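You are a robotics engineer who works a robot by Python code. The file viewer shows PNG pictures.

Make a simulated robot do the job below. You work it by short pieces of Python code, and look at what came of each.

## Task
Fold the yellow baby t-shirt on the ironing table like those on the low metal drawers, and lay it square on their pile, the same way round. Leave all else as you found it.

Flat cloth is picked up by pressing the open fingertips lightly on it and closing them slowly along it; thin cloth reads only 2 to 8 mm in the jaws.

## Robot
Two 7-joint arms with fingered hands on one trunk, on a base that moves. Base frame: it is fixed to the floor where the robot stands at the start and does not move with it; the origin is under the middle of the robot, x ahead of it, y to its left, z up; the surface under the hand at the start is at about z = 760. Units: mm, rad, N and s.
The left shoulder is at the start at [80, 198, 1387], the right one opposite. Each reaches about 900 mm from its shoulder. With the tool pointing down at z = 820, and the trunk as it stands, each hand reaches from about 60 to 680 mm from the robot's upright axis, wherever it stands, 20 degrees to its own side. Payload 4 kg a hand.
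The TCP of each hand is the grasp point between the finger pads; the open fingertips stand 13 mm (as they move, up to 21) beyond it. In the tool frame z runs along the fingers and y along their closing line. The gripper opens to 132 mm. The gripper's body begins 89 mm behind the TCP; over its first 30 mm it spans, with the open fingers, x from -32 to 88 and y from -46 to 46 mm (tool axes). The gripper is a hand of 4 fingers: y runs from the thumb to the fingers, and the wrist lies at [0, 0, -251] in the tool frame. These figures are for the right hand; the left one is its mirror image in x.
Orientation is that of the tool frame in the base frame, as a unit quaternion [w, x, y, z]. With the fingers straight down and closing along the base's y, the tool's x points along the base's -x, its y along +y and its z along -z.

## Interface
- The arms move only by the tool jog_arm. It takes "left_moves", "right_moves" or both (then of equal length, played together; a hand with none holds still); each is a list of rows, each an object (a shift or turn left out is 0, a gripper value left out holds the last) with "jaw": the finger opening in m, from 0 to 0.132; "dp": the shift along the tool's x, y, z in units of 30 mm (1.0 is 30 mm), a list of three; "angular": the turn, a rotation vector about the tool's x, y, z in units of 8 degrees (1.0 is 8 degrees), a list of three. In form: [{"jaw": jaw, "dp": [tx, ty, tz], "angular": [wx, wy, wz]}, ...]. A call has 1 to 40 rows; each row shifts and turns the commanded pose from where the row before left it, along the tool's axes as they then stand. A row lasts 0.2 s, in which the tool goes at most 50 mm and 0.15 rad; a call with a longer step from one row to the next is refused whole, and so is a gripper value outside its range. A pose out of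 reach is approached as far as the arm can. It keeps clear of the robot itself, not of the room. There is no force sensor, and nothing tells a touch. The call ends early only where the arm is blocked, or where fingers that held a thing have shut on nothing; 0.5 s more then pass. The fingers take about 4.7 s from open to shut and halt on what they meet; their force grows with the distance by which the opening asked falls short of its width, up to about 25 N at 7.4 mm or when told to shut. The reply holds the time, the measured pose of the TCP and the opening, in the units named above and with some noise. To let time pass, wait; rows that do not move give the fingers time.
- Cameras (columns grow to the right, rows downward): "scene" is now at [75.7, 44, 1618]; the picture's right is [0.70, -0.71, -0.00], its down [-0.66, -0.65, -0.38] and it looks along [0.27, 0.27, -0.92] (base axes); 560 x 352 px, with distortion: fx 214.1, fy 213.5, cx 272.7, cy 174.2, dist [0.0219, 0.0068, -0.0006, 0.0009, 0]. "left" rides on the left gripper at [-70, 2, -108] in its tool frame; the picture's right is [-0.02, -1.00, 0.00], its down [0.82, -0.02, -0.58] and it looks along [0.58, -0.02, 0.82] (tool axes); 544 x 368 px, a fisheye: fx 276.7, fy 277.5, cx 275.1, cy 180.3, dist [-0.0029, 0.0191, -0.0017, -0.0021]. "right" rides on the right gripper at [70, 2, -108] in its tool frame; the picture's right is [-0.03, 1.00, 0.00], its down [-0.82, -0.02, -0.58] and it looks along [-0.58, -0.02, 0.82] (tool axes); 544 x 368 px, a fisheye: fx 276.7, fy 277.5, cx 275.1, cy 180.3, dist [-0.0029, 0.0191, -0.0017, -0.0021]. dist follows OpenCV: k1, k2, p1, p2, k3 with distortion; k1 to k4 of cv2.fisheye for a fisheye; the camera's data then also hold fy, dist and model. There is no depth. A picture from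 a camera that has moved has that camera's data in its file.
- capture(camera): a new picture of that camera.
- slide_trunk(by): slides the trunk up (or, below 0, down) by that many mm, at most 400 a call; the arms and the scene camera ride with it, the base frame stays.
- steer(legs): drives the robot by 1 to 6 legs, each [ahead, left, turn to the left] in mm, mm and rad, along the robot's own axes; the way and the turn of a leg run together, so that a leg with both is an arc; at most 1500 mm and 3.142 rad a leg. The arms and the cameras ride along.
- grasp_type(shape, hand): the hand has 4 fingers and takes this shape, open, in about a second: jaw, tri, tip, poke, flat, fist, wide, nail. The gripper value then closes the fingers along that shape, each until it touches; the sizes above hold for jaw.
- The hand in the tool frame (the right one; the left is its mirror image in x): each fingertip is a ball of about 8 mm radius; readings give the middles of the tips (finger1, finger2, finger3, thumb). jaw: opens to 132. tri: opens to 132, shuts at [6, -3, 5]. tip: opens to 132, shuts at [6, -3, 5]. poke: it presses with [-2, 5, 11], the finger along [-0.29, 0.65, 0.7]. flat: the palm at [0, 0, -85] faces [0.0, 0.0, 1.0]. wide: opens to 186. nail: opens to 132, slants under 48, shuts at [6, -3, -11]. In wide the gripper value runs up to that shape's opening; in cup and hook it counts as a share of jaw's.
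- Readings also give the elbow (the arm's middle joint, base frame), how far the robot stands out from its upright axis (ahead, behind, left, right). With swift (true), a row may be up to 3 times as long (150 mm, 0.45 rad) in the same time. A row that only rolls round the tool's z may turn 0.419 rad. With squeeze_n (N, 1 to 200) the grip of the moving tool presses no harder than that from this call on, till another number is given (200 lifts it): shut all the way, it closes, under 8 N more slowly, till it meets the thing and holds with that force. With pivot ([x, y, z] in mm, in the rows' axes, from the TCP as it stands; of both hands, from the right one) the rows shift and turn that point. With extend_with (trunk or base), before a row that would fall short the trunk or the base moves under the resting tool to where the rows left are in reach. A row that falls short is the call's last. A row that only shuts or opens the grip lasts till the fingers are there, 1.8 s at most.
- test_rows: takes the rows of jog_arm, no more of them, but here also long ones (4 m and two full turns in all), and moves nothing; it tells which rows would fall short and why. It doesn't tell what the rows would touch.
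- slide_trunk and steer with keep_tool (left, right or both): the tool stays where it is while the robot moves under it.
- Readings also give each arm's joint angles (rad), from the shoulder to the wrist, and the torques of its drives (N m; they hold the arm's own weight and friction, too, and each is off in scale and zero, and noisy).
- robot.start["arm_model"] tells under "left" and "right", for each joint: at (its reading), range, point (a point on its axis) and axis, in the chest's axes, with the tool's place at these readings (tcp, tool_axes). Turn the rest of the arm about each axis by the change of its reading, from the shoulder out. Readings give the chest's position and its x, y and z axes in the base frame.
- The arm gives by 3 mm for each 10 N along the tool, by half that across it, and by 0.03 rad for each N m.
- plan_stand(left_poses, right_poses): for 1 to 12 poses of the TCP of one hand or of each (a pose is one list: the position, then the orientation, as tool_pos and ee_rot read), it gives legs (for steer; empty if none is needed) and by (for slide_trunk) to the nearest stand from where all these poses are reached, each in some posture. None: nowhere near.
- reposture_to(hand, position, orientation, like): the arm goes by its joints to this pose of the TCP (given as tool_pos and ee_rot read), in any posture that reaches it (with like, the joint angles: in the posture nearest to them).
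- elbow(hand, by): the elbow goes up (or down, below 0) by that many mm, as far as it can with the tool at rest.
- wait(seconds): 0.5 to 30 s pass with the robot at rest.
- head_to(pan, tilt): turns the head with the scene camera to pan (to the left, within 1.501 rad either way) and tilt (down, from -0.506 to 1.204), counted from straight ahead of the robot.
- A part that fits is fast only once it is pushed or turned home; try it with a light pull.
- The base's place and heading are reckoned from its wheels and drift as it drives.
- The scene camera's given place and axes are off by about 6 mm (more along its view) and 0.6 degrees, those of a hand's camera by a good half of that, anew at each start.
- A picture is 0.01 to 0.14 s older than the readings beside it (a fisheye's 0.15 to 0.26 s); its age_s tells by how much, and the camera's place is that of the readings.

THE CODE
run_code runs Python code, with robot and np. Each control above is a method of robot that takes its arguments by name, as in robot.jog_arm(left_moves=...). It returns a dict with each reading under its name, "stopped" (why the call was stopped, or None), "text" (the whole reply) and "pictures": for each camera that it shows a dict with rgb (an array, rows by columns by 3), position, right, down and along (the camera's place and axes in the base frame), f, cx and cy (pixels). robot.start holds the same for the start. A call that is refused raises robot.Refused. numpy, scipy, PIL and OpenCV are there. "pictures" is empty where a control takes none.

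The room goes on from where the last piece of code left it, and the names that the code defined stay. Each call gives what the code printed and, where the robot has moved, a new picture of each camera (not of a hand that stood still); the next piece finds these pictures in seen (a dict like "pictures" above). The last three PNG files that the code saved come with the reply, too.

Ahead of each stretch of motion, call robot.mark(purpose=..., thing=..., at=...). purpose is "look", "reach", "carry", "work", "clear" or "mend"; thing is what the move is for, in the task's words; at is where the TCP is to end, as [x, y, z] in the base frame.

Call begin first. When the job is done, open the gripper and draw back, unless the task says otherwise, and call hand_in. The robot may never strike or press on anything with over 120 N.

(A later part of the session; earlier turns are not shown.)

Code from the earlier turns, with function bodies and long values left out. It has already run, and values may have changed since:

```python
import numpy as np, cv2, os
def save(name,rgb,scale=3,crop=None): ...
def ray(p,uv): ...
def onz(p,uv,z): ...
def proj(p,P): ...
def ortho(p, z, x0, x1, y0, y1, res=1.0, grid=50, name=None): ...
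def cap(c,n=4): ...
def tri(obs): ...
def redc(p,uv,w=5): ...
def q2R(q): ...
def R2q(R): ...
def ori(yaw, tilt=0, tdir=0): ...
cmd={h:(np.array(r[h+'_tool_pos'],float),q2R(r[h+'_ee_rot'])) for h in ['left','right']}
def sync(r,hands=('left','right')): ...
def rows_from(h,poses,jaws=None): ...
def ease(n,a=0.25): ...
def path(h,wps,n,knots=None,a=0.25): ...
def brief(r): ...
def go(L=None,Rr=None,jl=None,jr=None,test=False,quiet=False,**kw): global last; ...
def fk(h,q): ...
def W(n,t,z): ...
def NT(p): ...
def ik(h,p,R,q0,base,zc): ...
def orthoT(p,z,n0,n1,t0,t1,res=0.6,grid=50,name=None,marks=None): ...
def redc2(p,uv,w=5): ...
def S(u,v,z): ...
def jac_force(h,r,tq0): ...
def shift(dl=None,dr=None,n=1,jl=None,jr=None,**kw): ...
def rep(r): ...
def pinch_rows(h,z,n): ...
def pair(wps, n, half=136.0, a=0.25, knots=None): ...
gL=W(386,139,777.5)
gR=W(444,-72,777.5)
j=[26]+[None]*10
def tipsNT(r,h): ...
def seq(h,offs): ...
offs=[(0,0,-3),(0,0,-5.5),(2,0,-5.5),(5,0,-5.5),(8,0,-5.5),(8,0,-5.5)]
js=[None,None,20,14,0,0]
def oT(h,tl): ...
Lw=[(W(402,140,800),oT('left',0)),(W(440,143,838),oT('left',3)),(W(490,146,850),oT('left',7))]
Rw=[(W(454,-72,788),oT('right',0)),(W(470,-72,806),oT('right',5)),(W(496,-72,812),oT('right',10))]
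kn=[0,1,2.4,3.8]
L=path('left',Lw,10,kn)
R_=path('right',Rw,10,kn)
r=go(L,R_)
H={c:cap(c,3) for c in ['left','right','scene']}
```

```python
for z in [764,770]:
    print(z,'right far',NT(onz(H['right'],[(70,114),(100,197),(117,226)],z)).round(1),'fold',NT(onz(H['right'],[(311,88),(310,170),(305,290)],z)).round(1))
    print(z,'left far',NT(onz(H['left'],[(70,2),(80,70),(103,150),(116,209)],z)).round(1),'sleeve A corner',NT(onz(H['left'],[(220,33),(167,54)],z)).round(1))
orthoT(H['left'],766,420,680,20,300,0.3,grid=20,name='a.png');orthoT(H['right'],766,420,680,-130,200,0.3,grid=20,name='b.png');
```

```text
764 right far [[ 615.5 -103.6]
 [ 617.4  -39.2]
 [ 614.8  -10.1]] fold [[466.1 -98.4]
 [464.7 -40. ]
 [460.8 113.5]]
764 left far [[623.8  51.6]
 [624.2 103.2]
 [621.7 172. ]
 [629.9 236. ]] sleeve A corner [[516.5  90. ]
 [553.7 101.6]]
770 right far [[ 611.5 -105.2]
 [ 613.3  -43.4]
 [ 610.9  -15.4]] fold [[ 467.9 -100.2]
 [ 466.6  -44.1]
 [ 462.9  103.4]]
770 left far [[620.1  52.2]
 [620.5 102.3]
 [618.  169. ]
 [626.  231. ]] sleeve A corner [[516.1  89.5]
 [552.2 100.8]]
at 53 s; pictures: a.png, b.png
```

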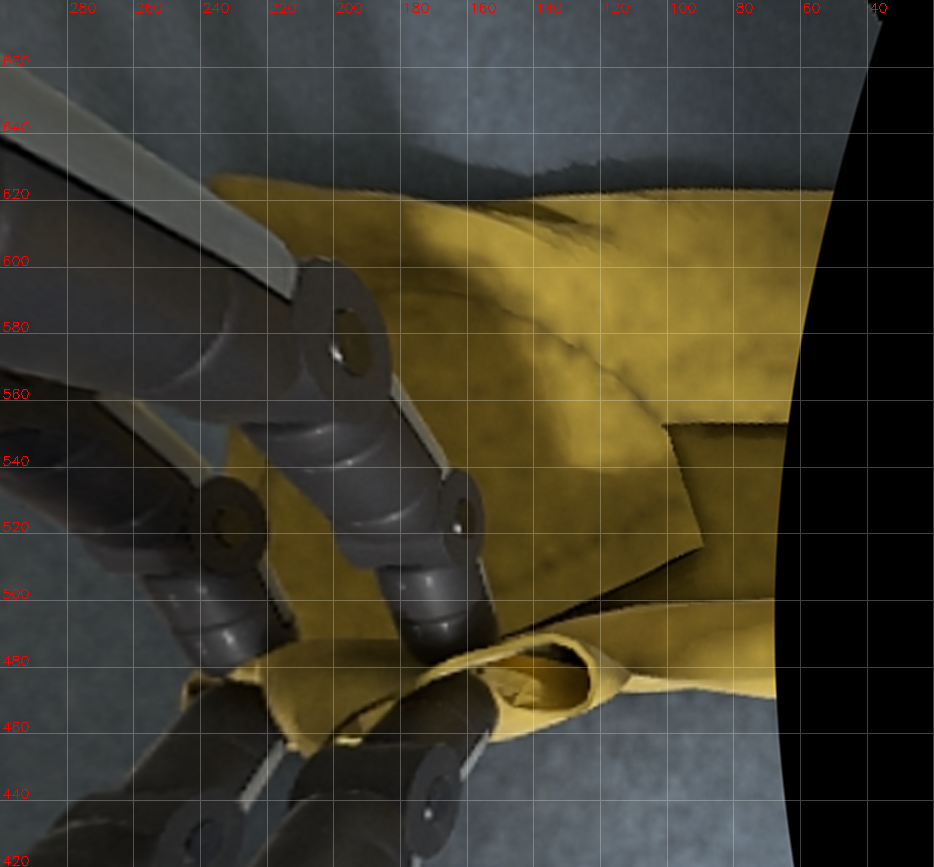

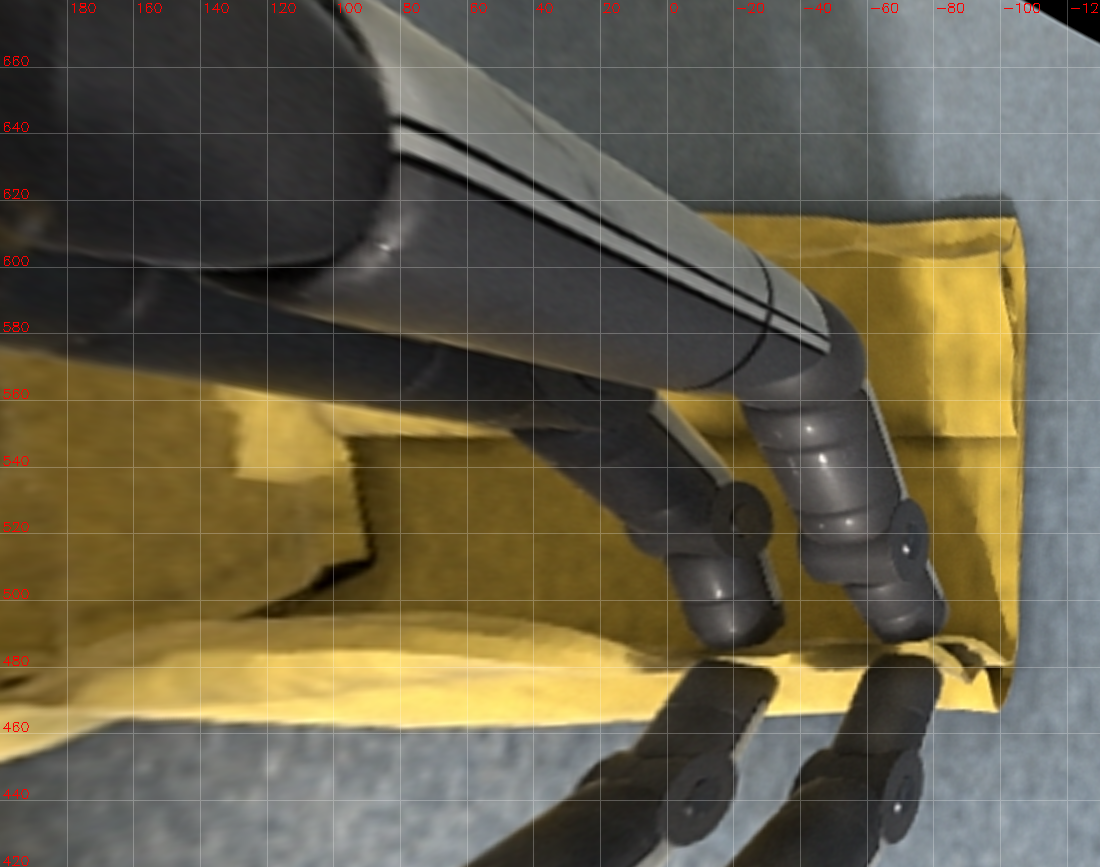

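```python
Lw=[(W(540,149,830),oT('left',11)),(W(578,151,794),oT('left',15))]
Rw=[(W(512,-72,802),oT('right',15)),(W(524,-72,786),oT('right',20))]
kn=[0,1,2]
L=path('left',Lw,9,kn); R_=path('right',Rw,9,kn)
r=go(L,R_)
H={c:cap(c,3) for c in ['left','right','scene']}
orthoT(H['left'],768,420,680,20,300,0.3,grid=20,name='a.png');orthoT(H['right'],768,420,680,-130,200,0.3,grid=20,name='b.png');orthoT(H['scene'],766,400,700,-200,350,0.5,name='c.png');
```

```text
t 54.9 stopped None base [32.5, 84.7, 0.349] chest [34.3, 83.2, 1389.4]
left [487.1, 344.4, 794.1] err [-0.2 -1.2  0.1] rot err [ 0.004  0.001 -0.002] w 0.0 q [-0.213, 0.539, 0.173, 0.635, 0.689, -1.953, 0.855] tq [-0.83, 14.58, 10.66, 6.68, 0.14, -0.3, -0.19]
right [515.6, 117.0, 785.4] err [-0.  -0.9 -0.6] rot err [ 0.004 -0.    -0.001] w 12.6 q [-0.134, 0.356, 0.215, 0.829, 2.431, 2.166, -0.632] tq [-0.8, 13.14, 13.31, 3.66, -0.04, 0.42, -0.01]
at 55 s; pictures: scene, right, left, a.png, b.png, c.png
```

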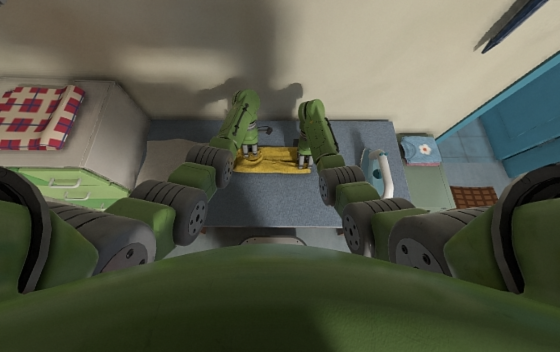

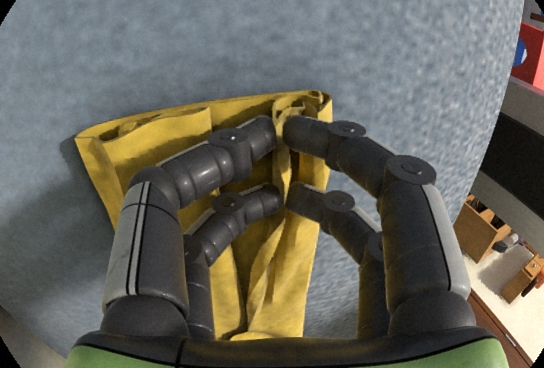

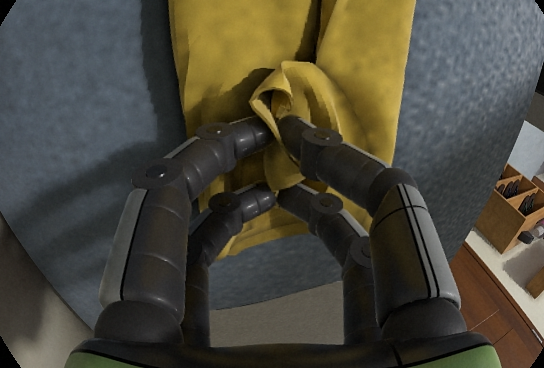

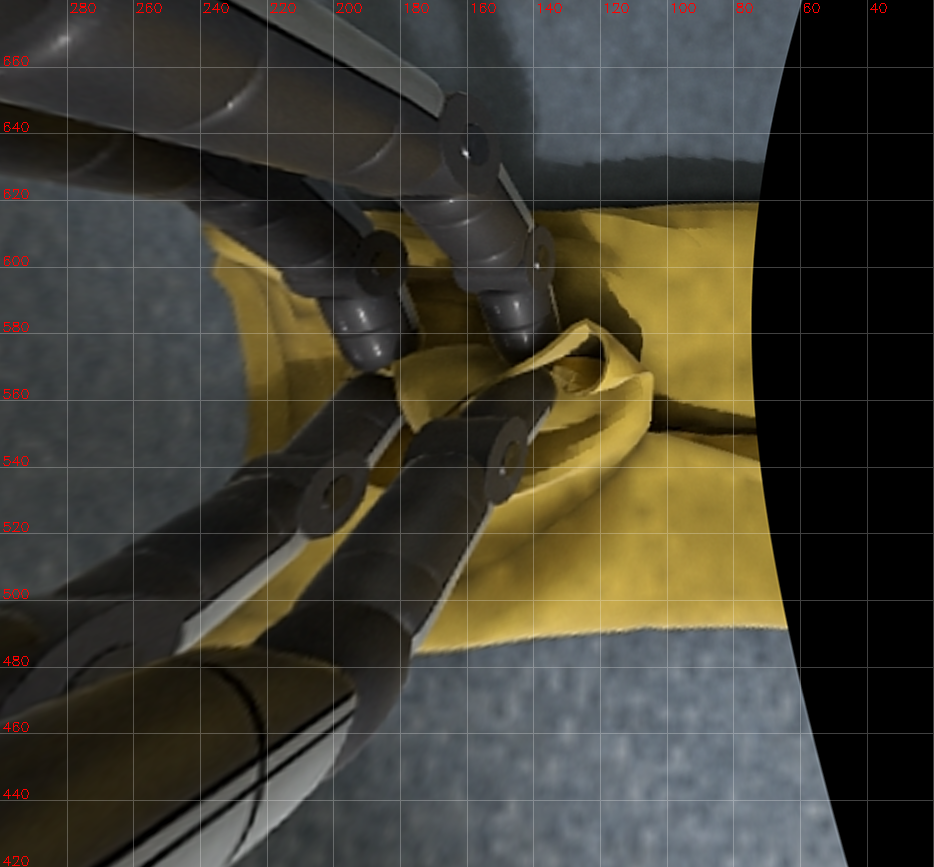

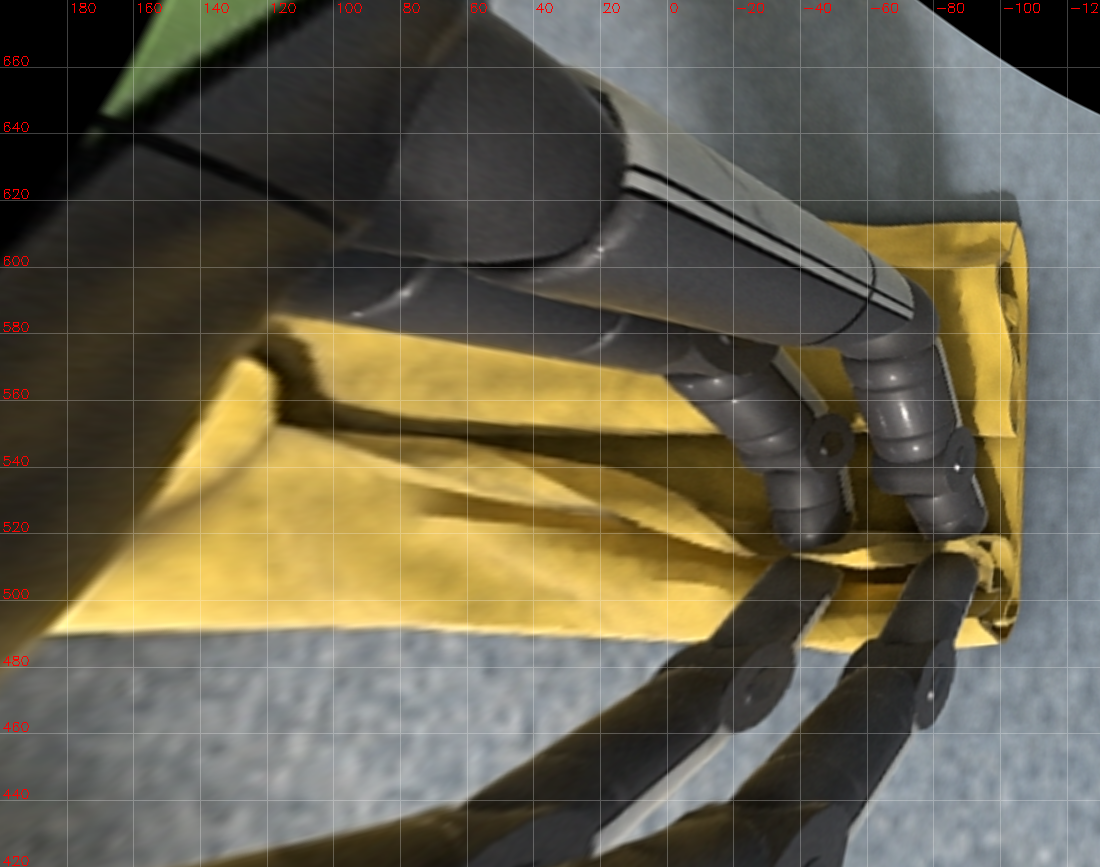

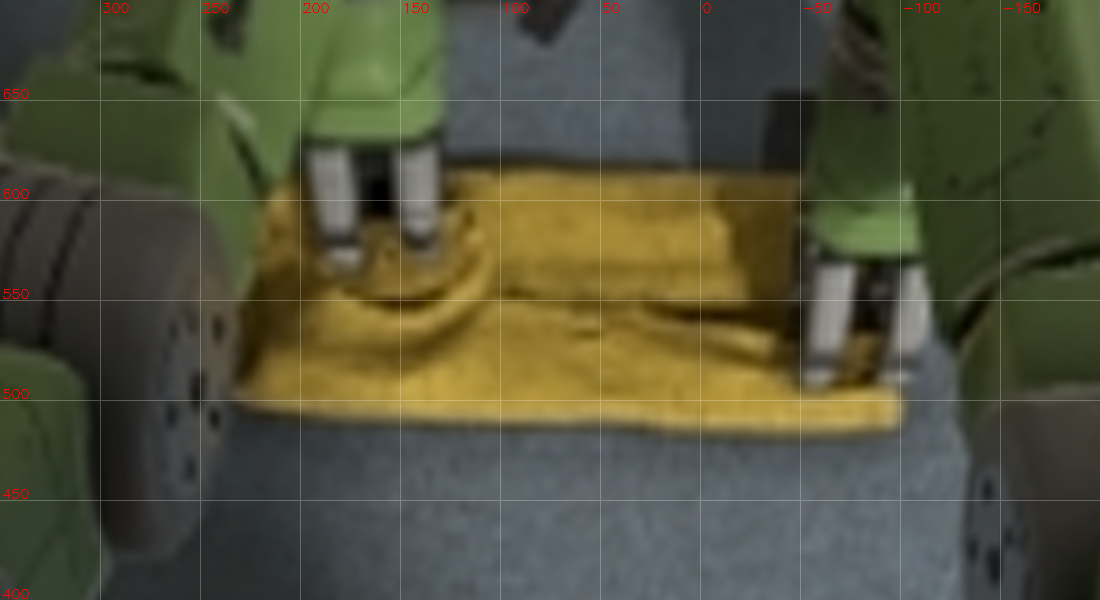

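```python
Lw=[(W(540,150,824),oT('left',13)),(W(522,150,828),oT('left',13)),(W(560,151,793),oT('left',17))]
Rw=[(W(503,-72,800),oT('right',18)),(W(493,-72,802),oT('right',18)),(W(509,-72,785),oT('right',22))]
kn=[0,1,1.5,2.7]
L=path('left',Lw,12,kn); R_=path('right',Rw,12,kn)
robot.mark(purpose="work",thing="yellow baby t-shirt",at=[float(x) for x in Rw[-1][0]])
r=go(L,R_)
H={c:cap(c,3) for c in ['left','right','scene']}
orthoT(H['left'],768,420,680,20,300,0.3,grid=20,name='a.png');orthoT(H['right'],768,420,680,-130,200,0.3,grid=20,name='b.png');orthoT(H['scene'],766,400,700,-200,350,0.5,name='c.png');
```

```text
t 57.8 stopped None base [32.5, 84.7, 0.349] chest [34.0, 83.1, 1389.4]
left [470.2, 338.0, 793.5] err [-0.3 -1.2  0.5] rot err [ 0.005  0.001 -0.003] w 0.0 q [-0.216, 0.473, 0.232, 0.651, 0.733, -2.018, 0.894] tq [-0.07, 14.44, 10.03, 6.15, 0.09, -0.19, -0.26]
right [501.4, 111.3, 784.9] err [-0.2 -1.3 -0.1] rot err [ 0.006 -0.001 -0.003] w 12.6 q [-0.136, 0.321, 0.237, 0.843, 2.405, 2.22, -0.661] tq [-0.78, 11.79, 12.36, 3.17, 0.01, 0.4, 0.1]
at 58 s; pictures: scene, right, left, a.png, b.png, c.png
```

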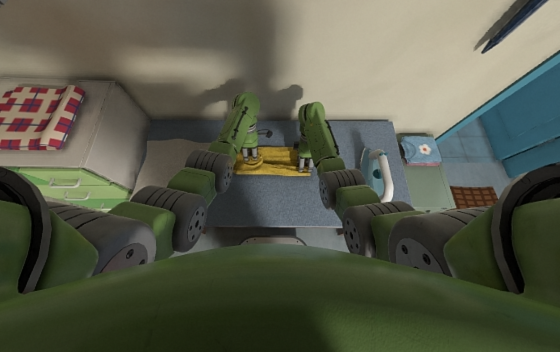

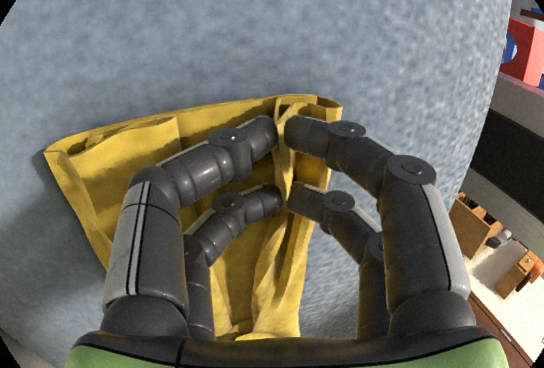

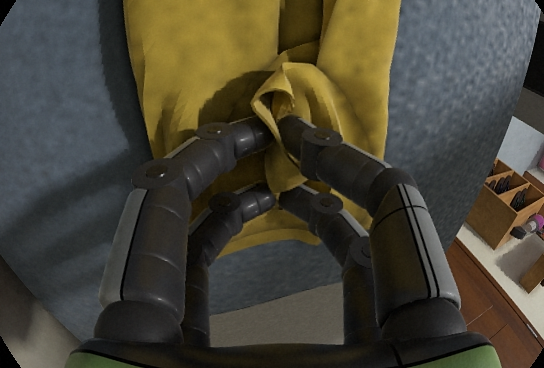

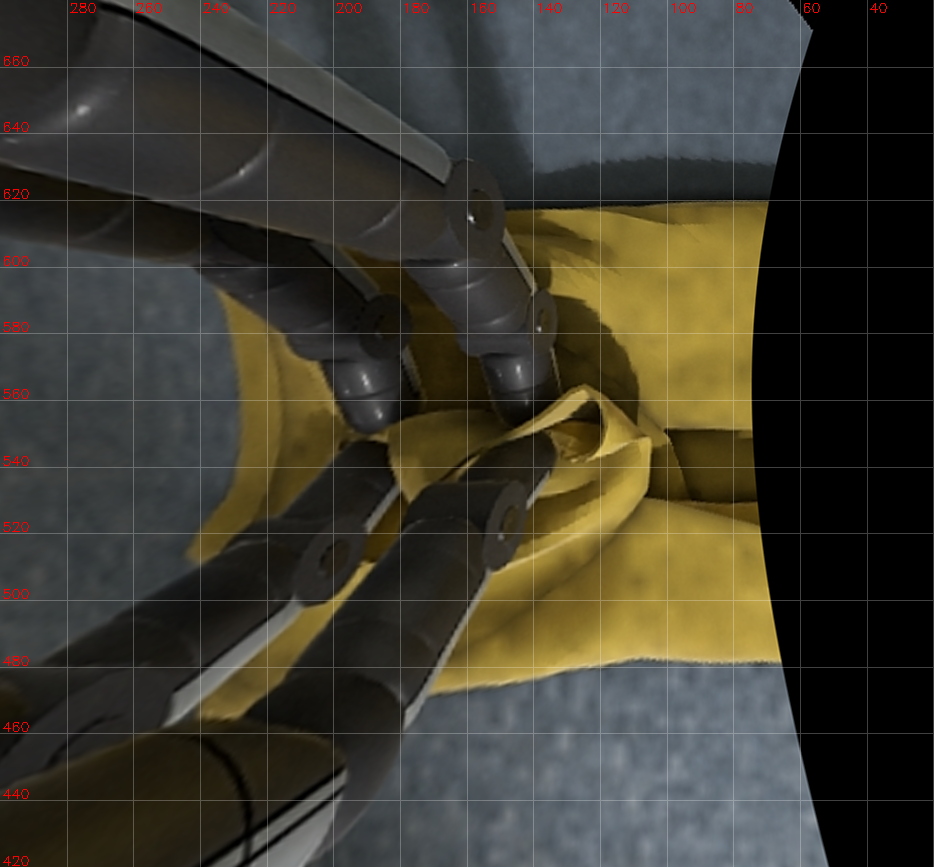

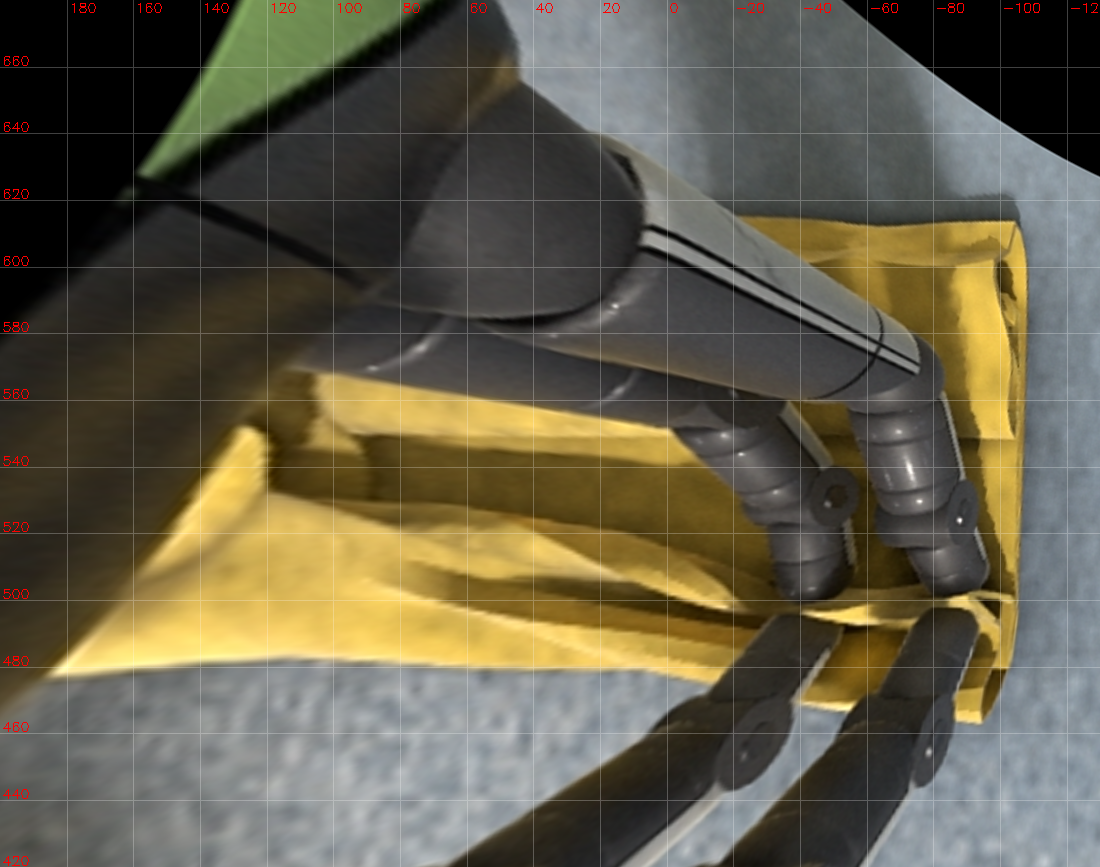

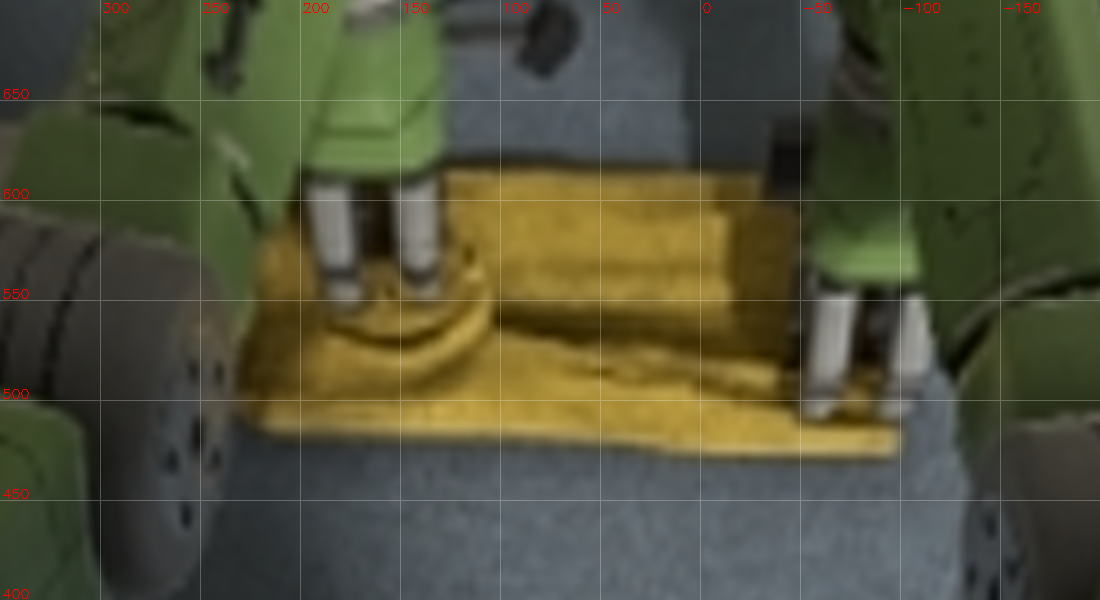

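```python
Lw=[(W(572,151,793),oT('left',15)),(W(586,151,797),oT('left',12)),(W(592,152,830),oT('left',8)),(W(560,165,895),oT('left',2)),(W(530,175,930),oT('left',0))]
Rw=[(W(518,-72,785),oT('right',20)),(W(538,-72,786),oT('right',15)),(W(544,-73,822),oT('right',8)),(W(545,-80,880),ori(20.7+135)),(W(545,-85,905),ori(20.7+180))]
kn=np.cumsum([0,3,3,3,5,5])
L=path('left',Lw,24,kn,a=0.12); R_=path('right',Rw,24,kn,a=0.12)
jl=[14,20,26]+[None]*21; jr=[18,24,None]+[None]*9+[44]+[None]*11
t=go(L,R_,jl,jr,test=True)
if 'every row is in reach' in t['text']:
    robot.mark(purpose="clear",thing="yellow baby t-shirt",at=[float(x) for x in Rw[-1][0]])
    r=go(L,R_,jl,jr)
    H={c:cap(c,4) for c in ['left','right','scene']}
    orthoT(H['left'],768,420,680,20,300,0.3,grid=20,name='a.png');orthoT(H['right'],768,420,680,-150,270,0.35,grid=20,name='b.png');orthoT(H['scene'],766,400,700,-200,350,0.5,name='c.png');
```

```text
left_moves 24 max step 14.7 max turn 0.021
right_moves 24 max step 13.7 max turn 0.141
every row is in reach
left fingertips at the last pose, as now bent (base frame): [[448.0, 336.0, 925.0], [435.0, 370.0, 925.0], [420.0, 364.0, 924.0], [434.0, 331.0, 924.0]]
right fingertips at the last pose, as now bent (base frame): [[559.0, 112.0, 903.0], [526.0, 98.0, 903.0], [520.0, 112.0, 903.0], [554.0, 126.0, 903.0]]
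t 62.9 stopped None base [32.5, 84.7, 0.349] chest [32.8, 82.8, 1389.9]
left [433.8, 350.0, 930.4] err [-0.1 -1.   0.4] rot err [ 0.002  0.003 -0.001] w 27.0 q [-0.215, -0.157, 0.777, 1.314, 0.99, -2.512, 1.216] tq [-0.37, 9.28, 10.42, 6.82, 0.21, -0.08, -0.19]
right [539.6, 111.7, 904.9] err [-0.3 -1.4 -0.1] rot err [ 0.004  0.001 -0.001] w 44.4 q [-0.122, -0.145, 0.792, 1.189, 2.288, 2.323, -2.313] tq [-0.2, 9.02, 13.83, 3.27, 0.12, 0.15, 0.01]
at 63 s; pictures: scene, right, left, a.png, b.png, c.png
```

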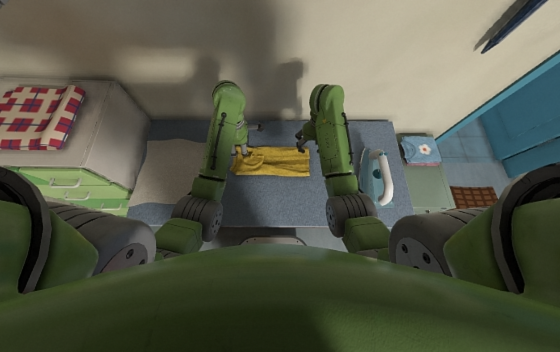

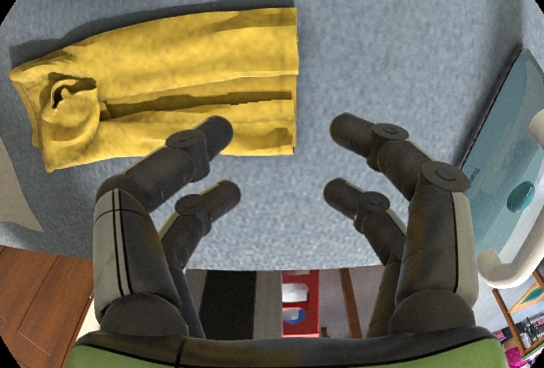

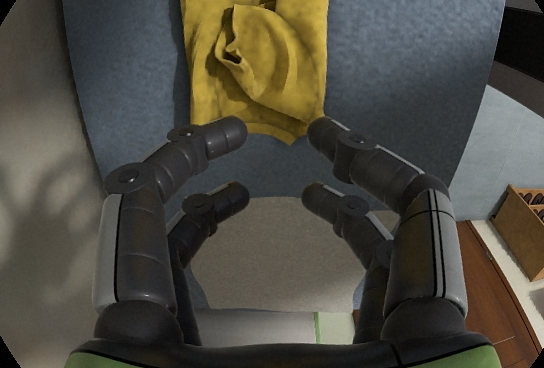

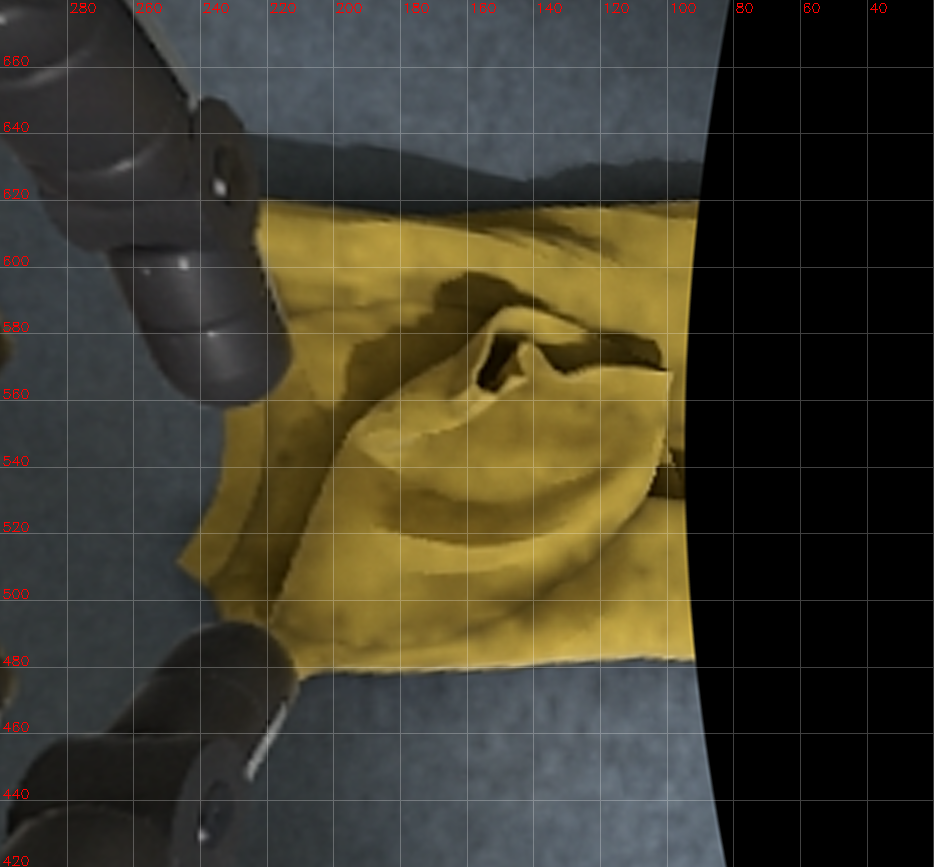

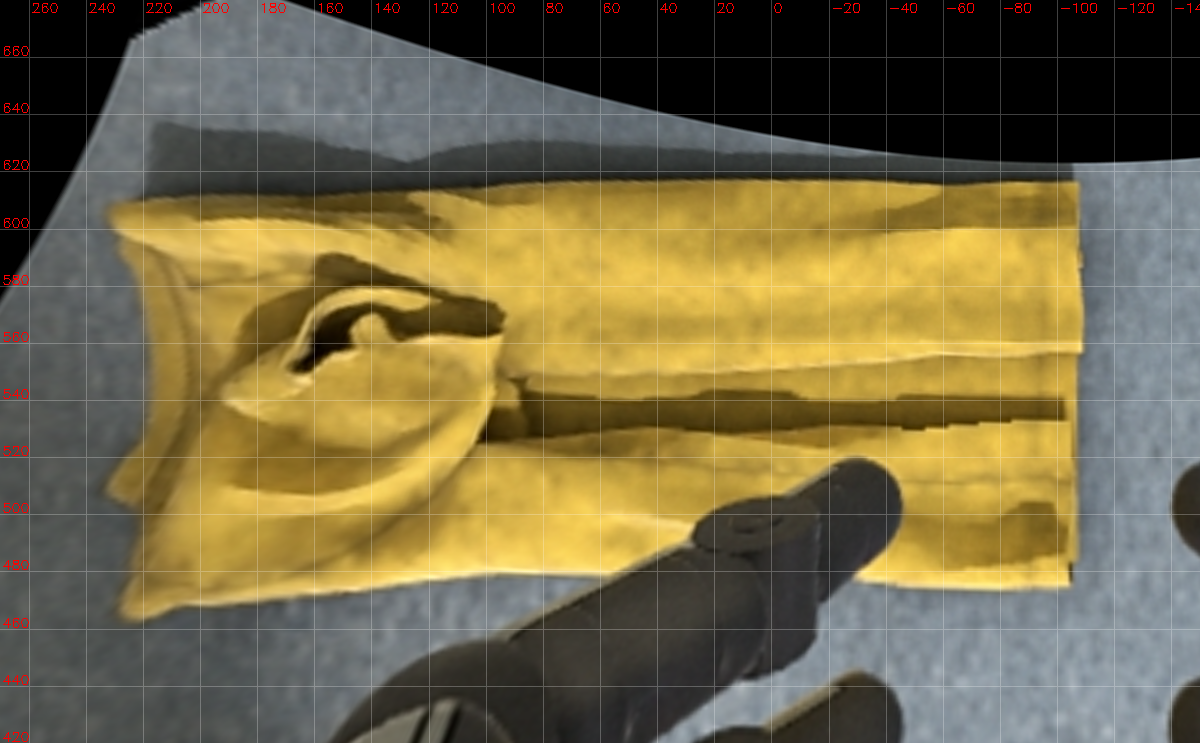

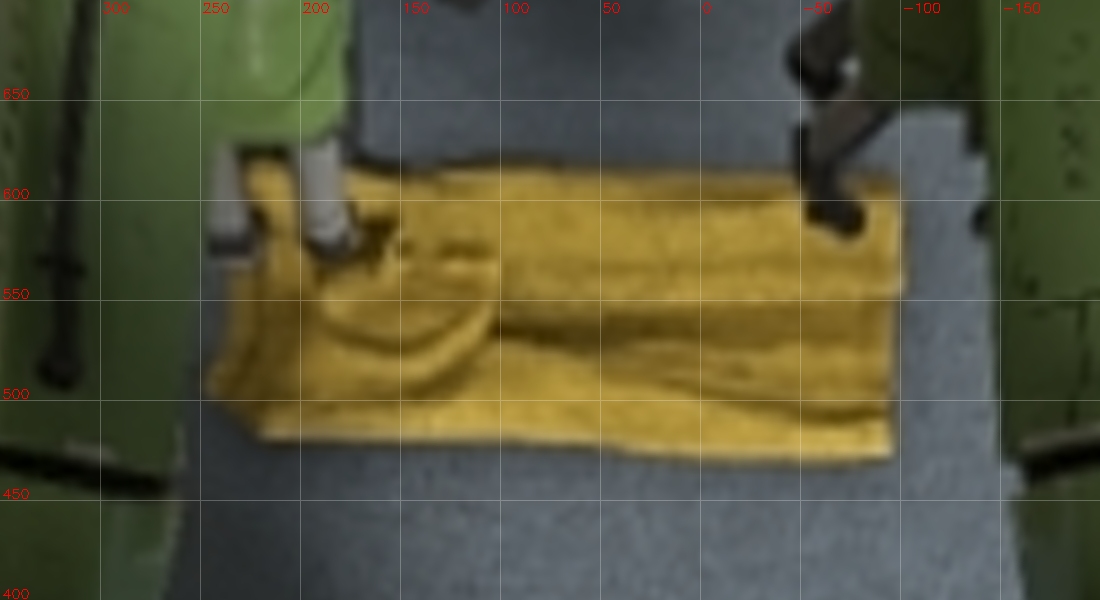

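```python
save('a.png',H['left']['rgb'],7,(175,0,345,155));save('b.png',H['right']['rgb'],8,(0,30,150,180))
def uvfromT(p,n,t,z): return proj(p,[W(n,t,z)])[0]
for name,(l,rr) in {'tip':((550,195),(540,192)),'cufflow':((569,99),(562,94)),'bump':((578,142),(570,141)),'inner cuff':((588,146),(579,141)),'sfold':((514,155),(506,160)),'collarB':((511,247),(508,233))}.items():
    X,e=tri([(H['left'],uvfromT(H['left'],*l,768)),(H['right'],uvfromT(H['right'],*rr,768))]); print(name,NT(X).round(),X[2].round(),e)
```

```text
tip [545. 191.] 771.0 [5.1, 5.1]
cufflow [565.  97.] 767.0 [4.2, 4.2]
bump [574. 140.] 772.0 [3.8, 3.8]
inner cuff [583. 144.] 768.0 [5.0, 5.0]
sfold [512. 152.] 777.0 [2.6, 2.6]
collarB [506. 251.] 756.0 [4.2, 4.2]
at 63 s; pictures: a.png, b.png
```

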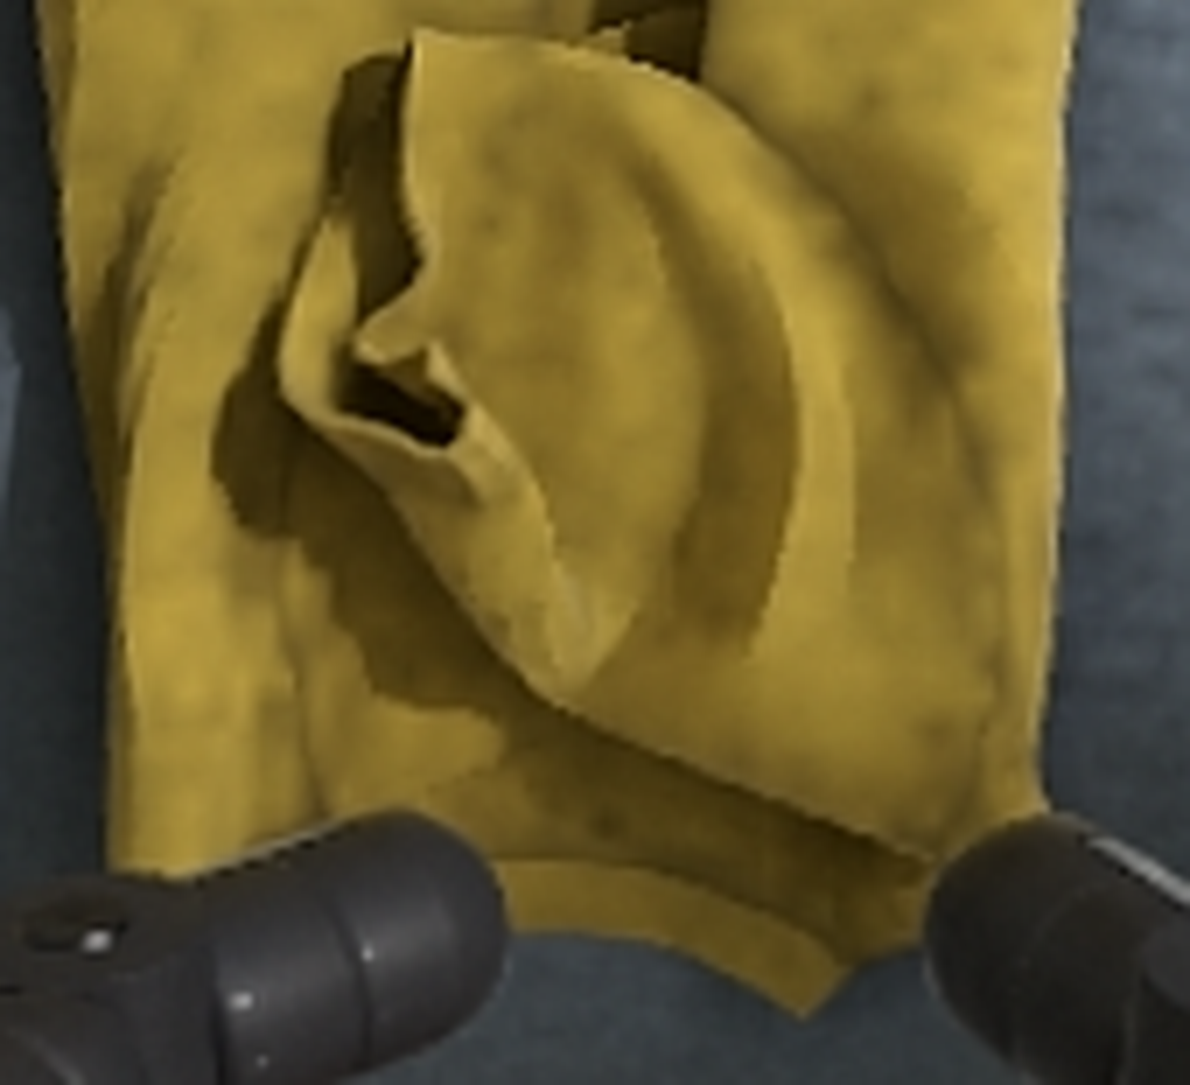

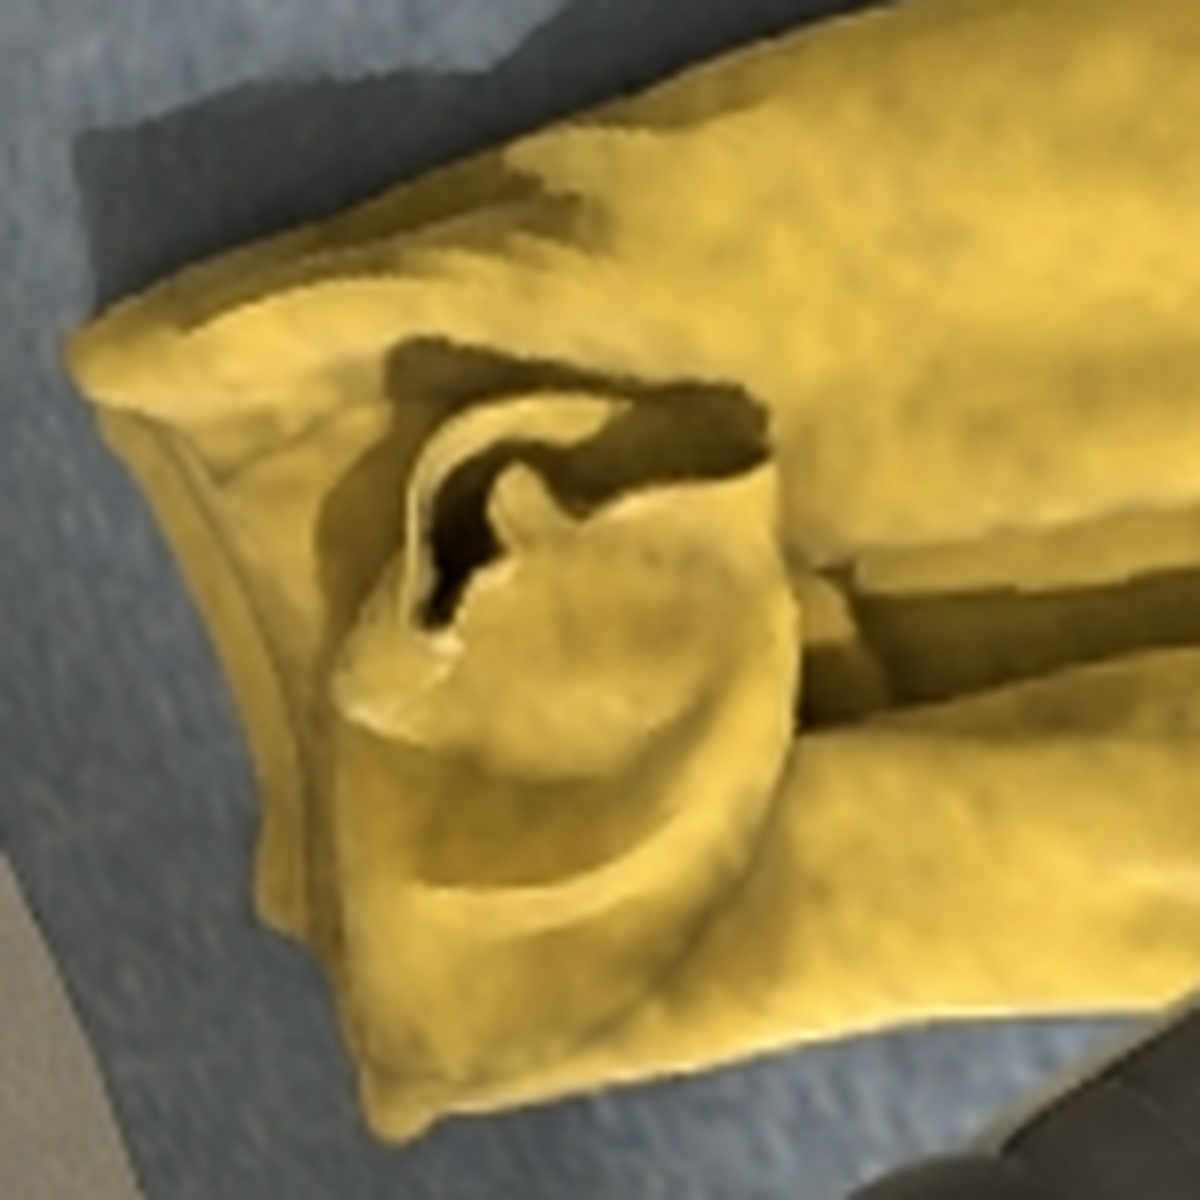

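```python
for name,(l,rr) in {'cuff low':((234.3,4.6),(96.9,88.1)),'corner':((239.3,64.3),(53.1,108.8)),'bend':((255,100.7),(41.9,116.3)),'bump':((226.4,50),(65,88.1)),'collarB':((290,145.4),(32.5,143.8))}.items():
    X,e=tri([(H['left'],np.array(l)-.5),(H['right'],np.array(rr)-.5)]); print(name,NT(X).round(),X[2].round(),e)
print(H['left']['position'],H['right']['position'],H['left']['age_s'])
H={c:cap(c,4) for c in ['left','right','scene']}
orthoT(H['left'],762,420,680,20,300,0.3,grid=20,name='a.png');orthoT(H['right'],762,420,680,20,300,0.3,grid=20,name='b.png');
```

```text
cuff low [565.  97.] 766.0 [3.5, 3.5]
corner [558. 152.] 785.0 [4.5, 4.5]
bend [546. 194.] 768.0 [3.3, 3.3]
bump [573. 141.] 768.0 [3.7, 3.7]
collarB [507. 252.] 754.0 [3.9, 3.9]
[ 460.8  283.8 1037.6] [ 607.7  132.5 1011.7] 0.241
at 63 s; pictures: a.png, b.png
```

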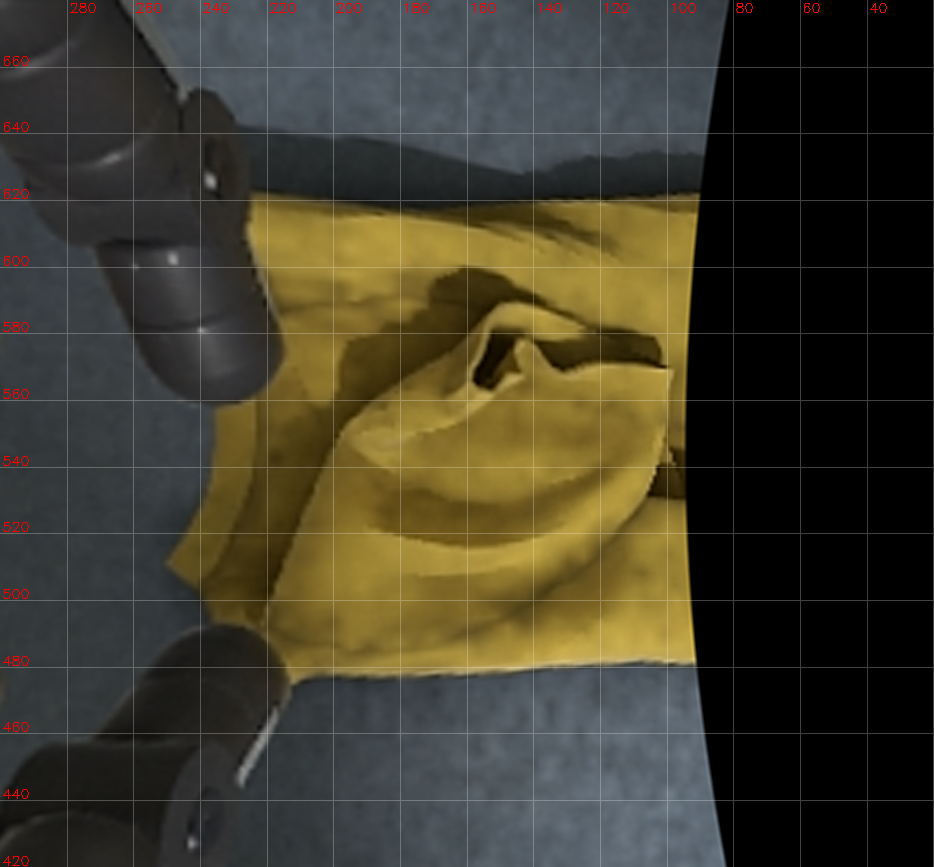

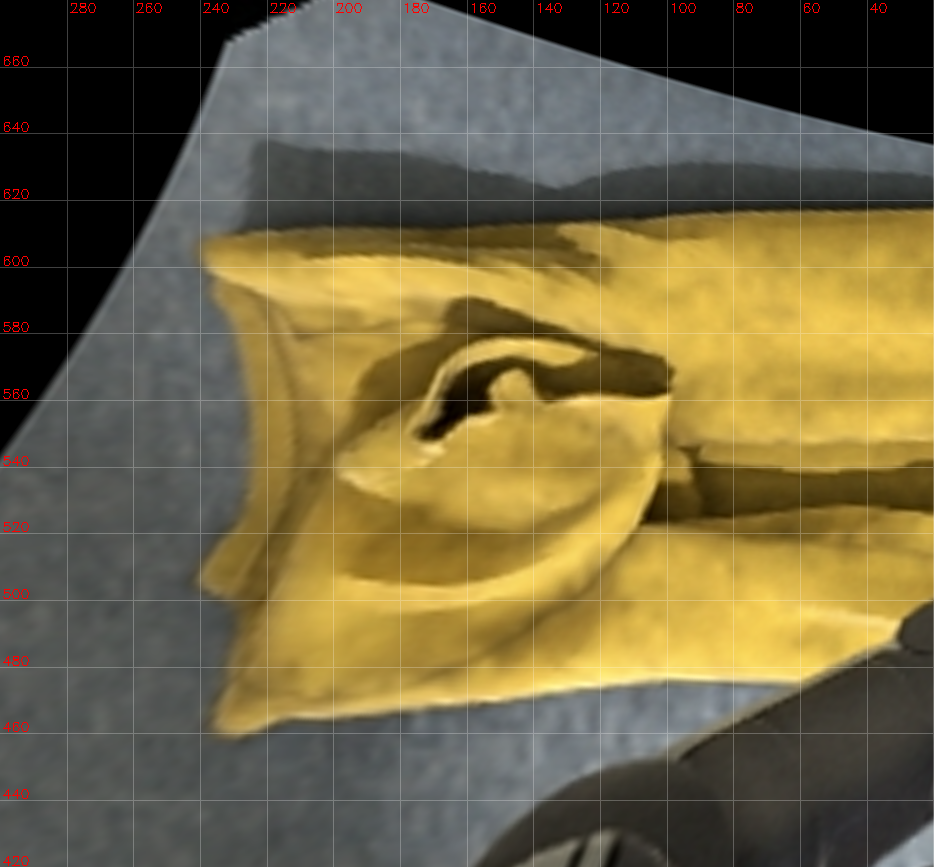

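```python
Lw=[(W(512,168,815),oT('left',0)),(W(516,168,788),oT('left',0)),(W(560,167,786),oT('left',0)),(W(606,165,787),oT('left',0)),(W(618,168,815),oT('left',0)),(W(560,260,900),oT('left',0)),(W(480,340,930),oT('left',0))]
kn=np.cumsum([0,5,2.5,3.5,3.5,2.5,5,4])
L=path('left',Lw,30,kn,a=0.1)
jl=[12]+[None]*29
t=go(L,None,jl,test=True)
if 'every row is in reach' in t['text']:
    robot.mark(purpose="work",thing="sleeve of the yellow baby t-shirt",at=[float(x) for x in Lw[3][0]])
    r=go(L[:21],None,jl[:21],quiet=True)
    robot.mark(purpose="clear",thing="yellow baby t-shirt",at=[float(x) for x in Lw[-1][0]])
    r=go(L[21:],None)
    H={c:cap(c,4) for c in ['right','scene']}
    save('a.png',H['right']['rgb'],8,(0,30,150,180));orthoT(H['right'],766,420,680,-150,270,0.35,grid=20,name='b.png');orthoT(H['scene'],766,400,700,-200,350,0.5,name='c.png');
```

```text
left_moves 30 max step 31.8 max turn 0.0
every row is in reach
left fingertips at the last pose, as now bent (base frame): [[355.0, 477.0, 925.0], [343.0, 511.0, 925.0], [303.0, 496.0, 925.0], [315.0, 463.0, 925.0]]
t 70.0 stopped None base [32.5, 84.7, 0.349] chest [32.5, 83.2, 1387.2]
left [328.2, 486.7, 930.8] err [-0.6 -1.   0.8] rot err [ 0.001  0.002 -0.001] w 11.8 q [0.232, -0.349, 0.822, 1.501, 1.059, -2.595, 0.836] tq [-1.03, 6.67, 10.06, 6.67, 0.09, -0.13, -0.19]
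right [539.8, 112.1, 905.0] err [-0.1 -1.   0. ] rot err [ 0.004  0.003 -0.003] w 44.4 q [-0.122, -0.155, 0.822, 1.171, 2.288, 2.323, -2.311] tq [-0.71, 9.1, 13.69, 3.76, -0.02, 0.22, 0.05]
at 70 s; pictures: scene, left, a.png, b.png, c.png
```

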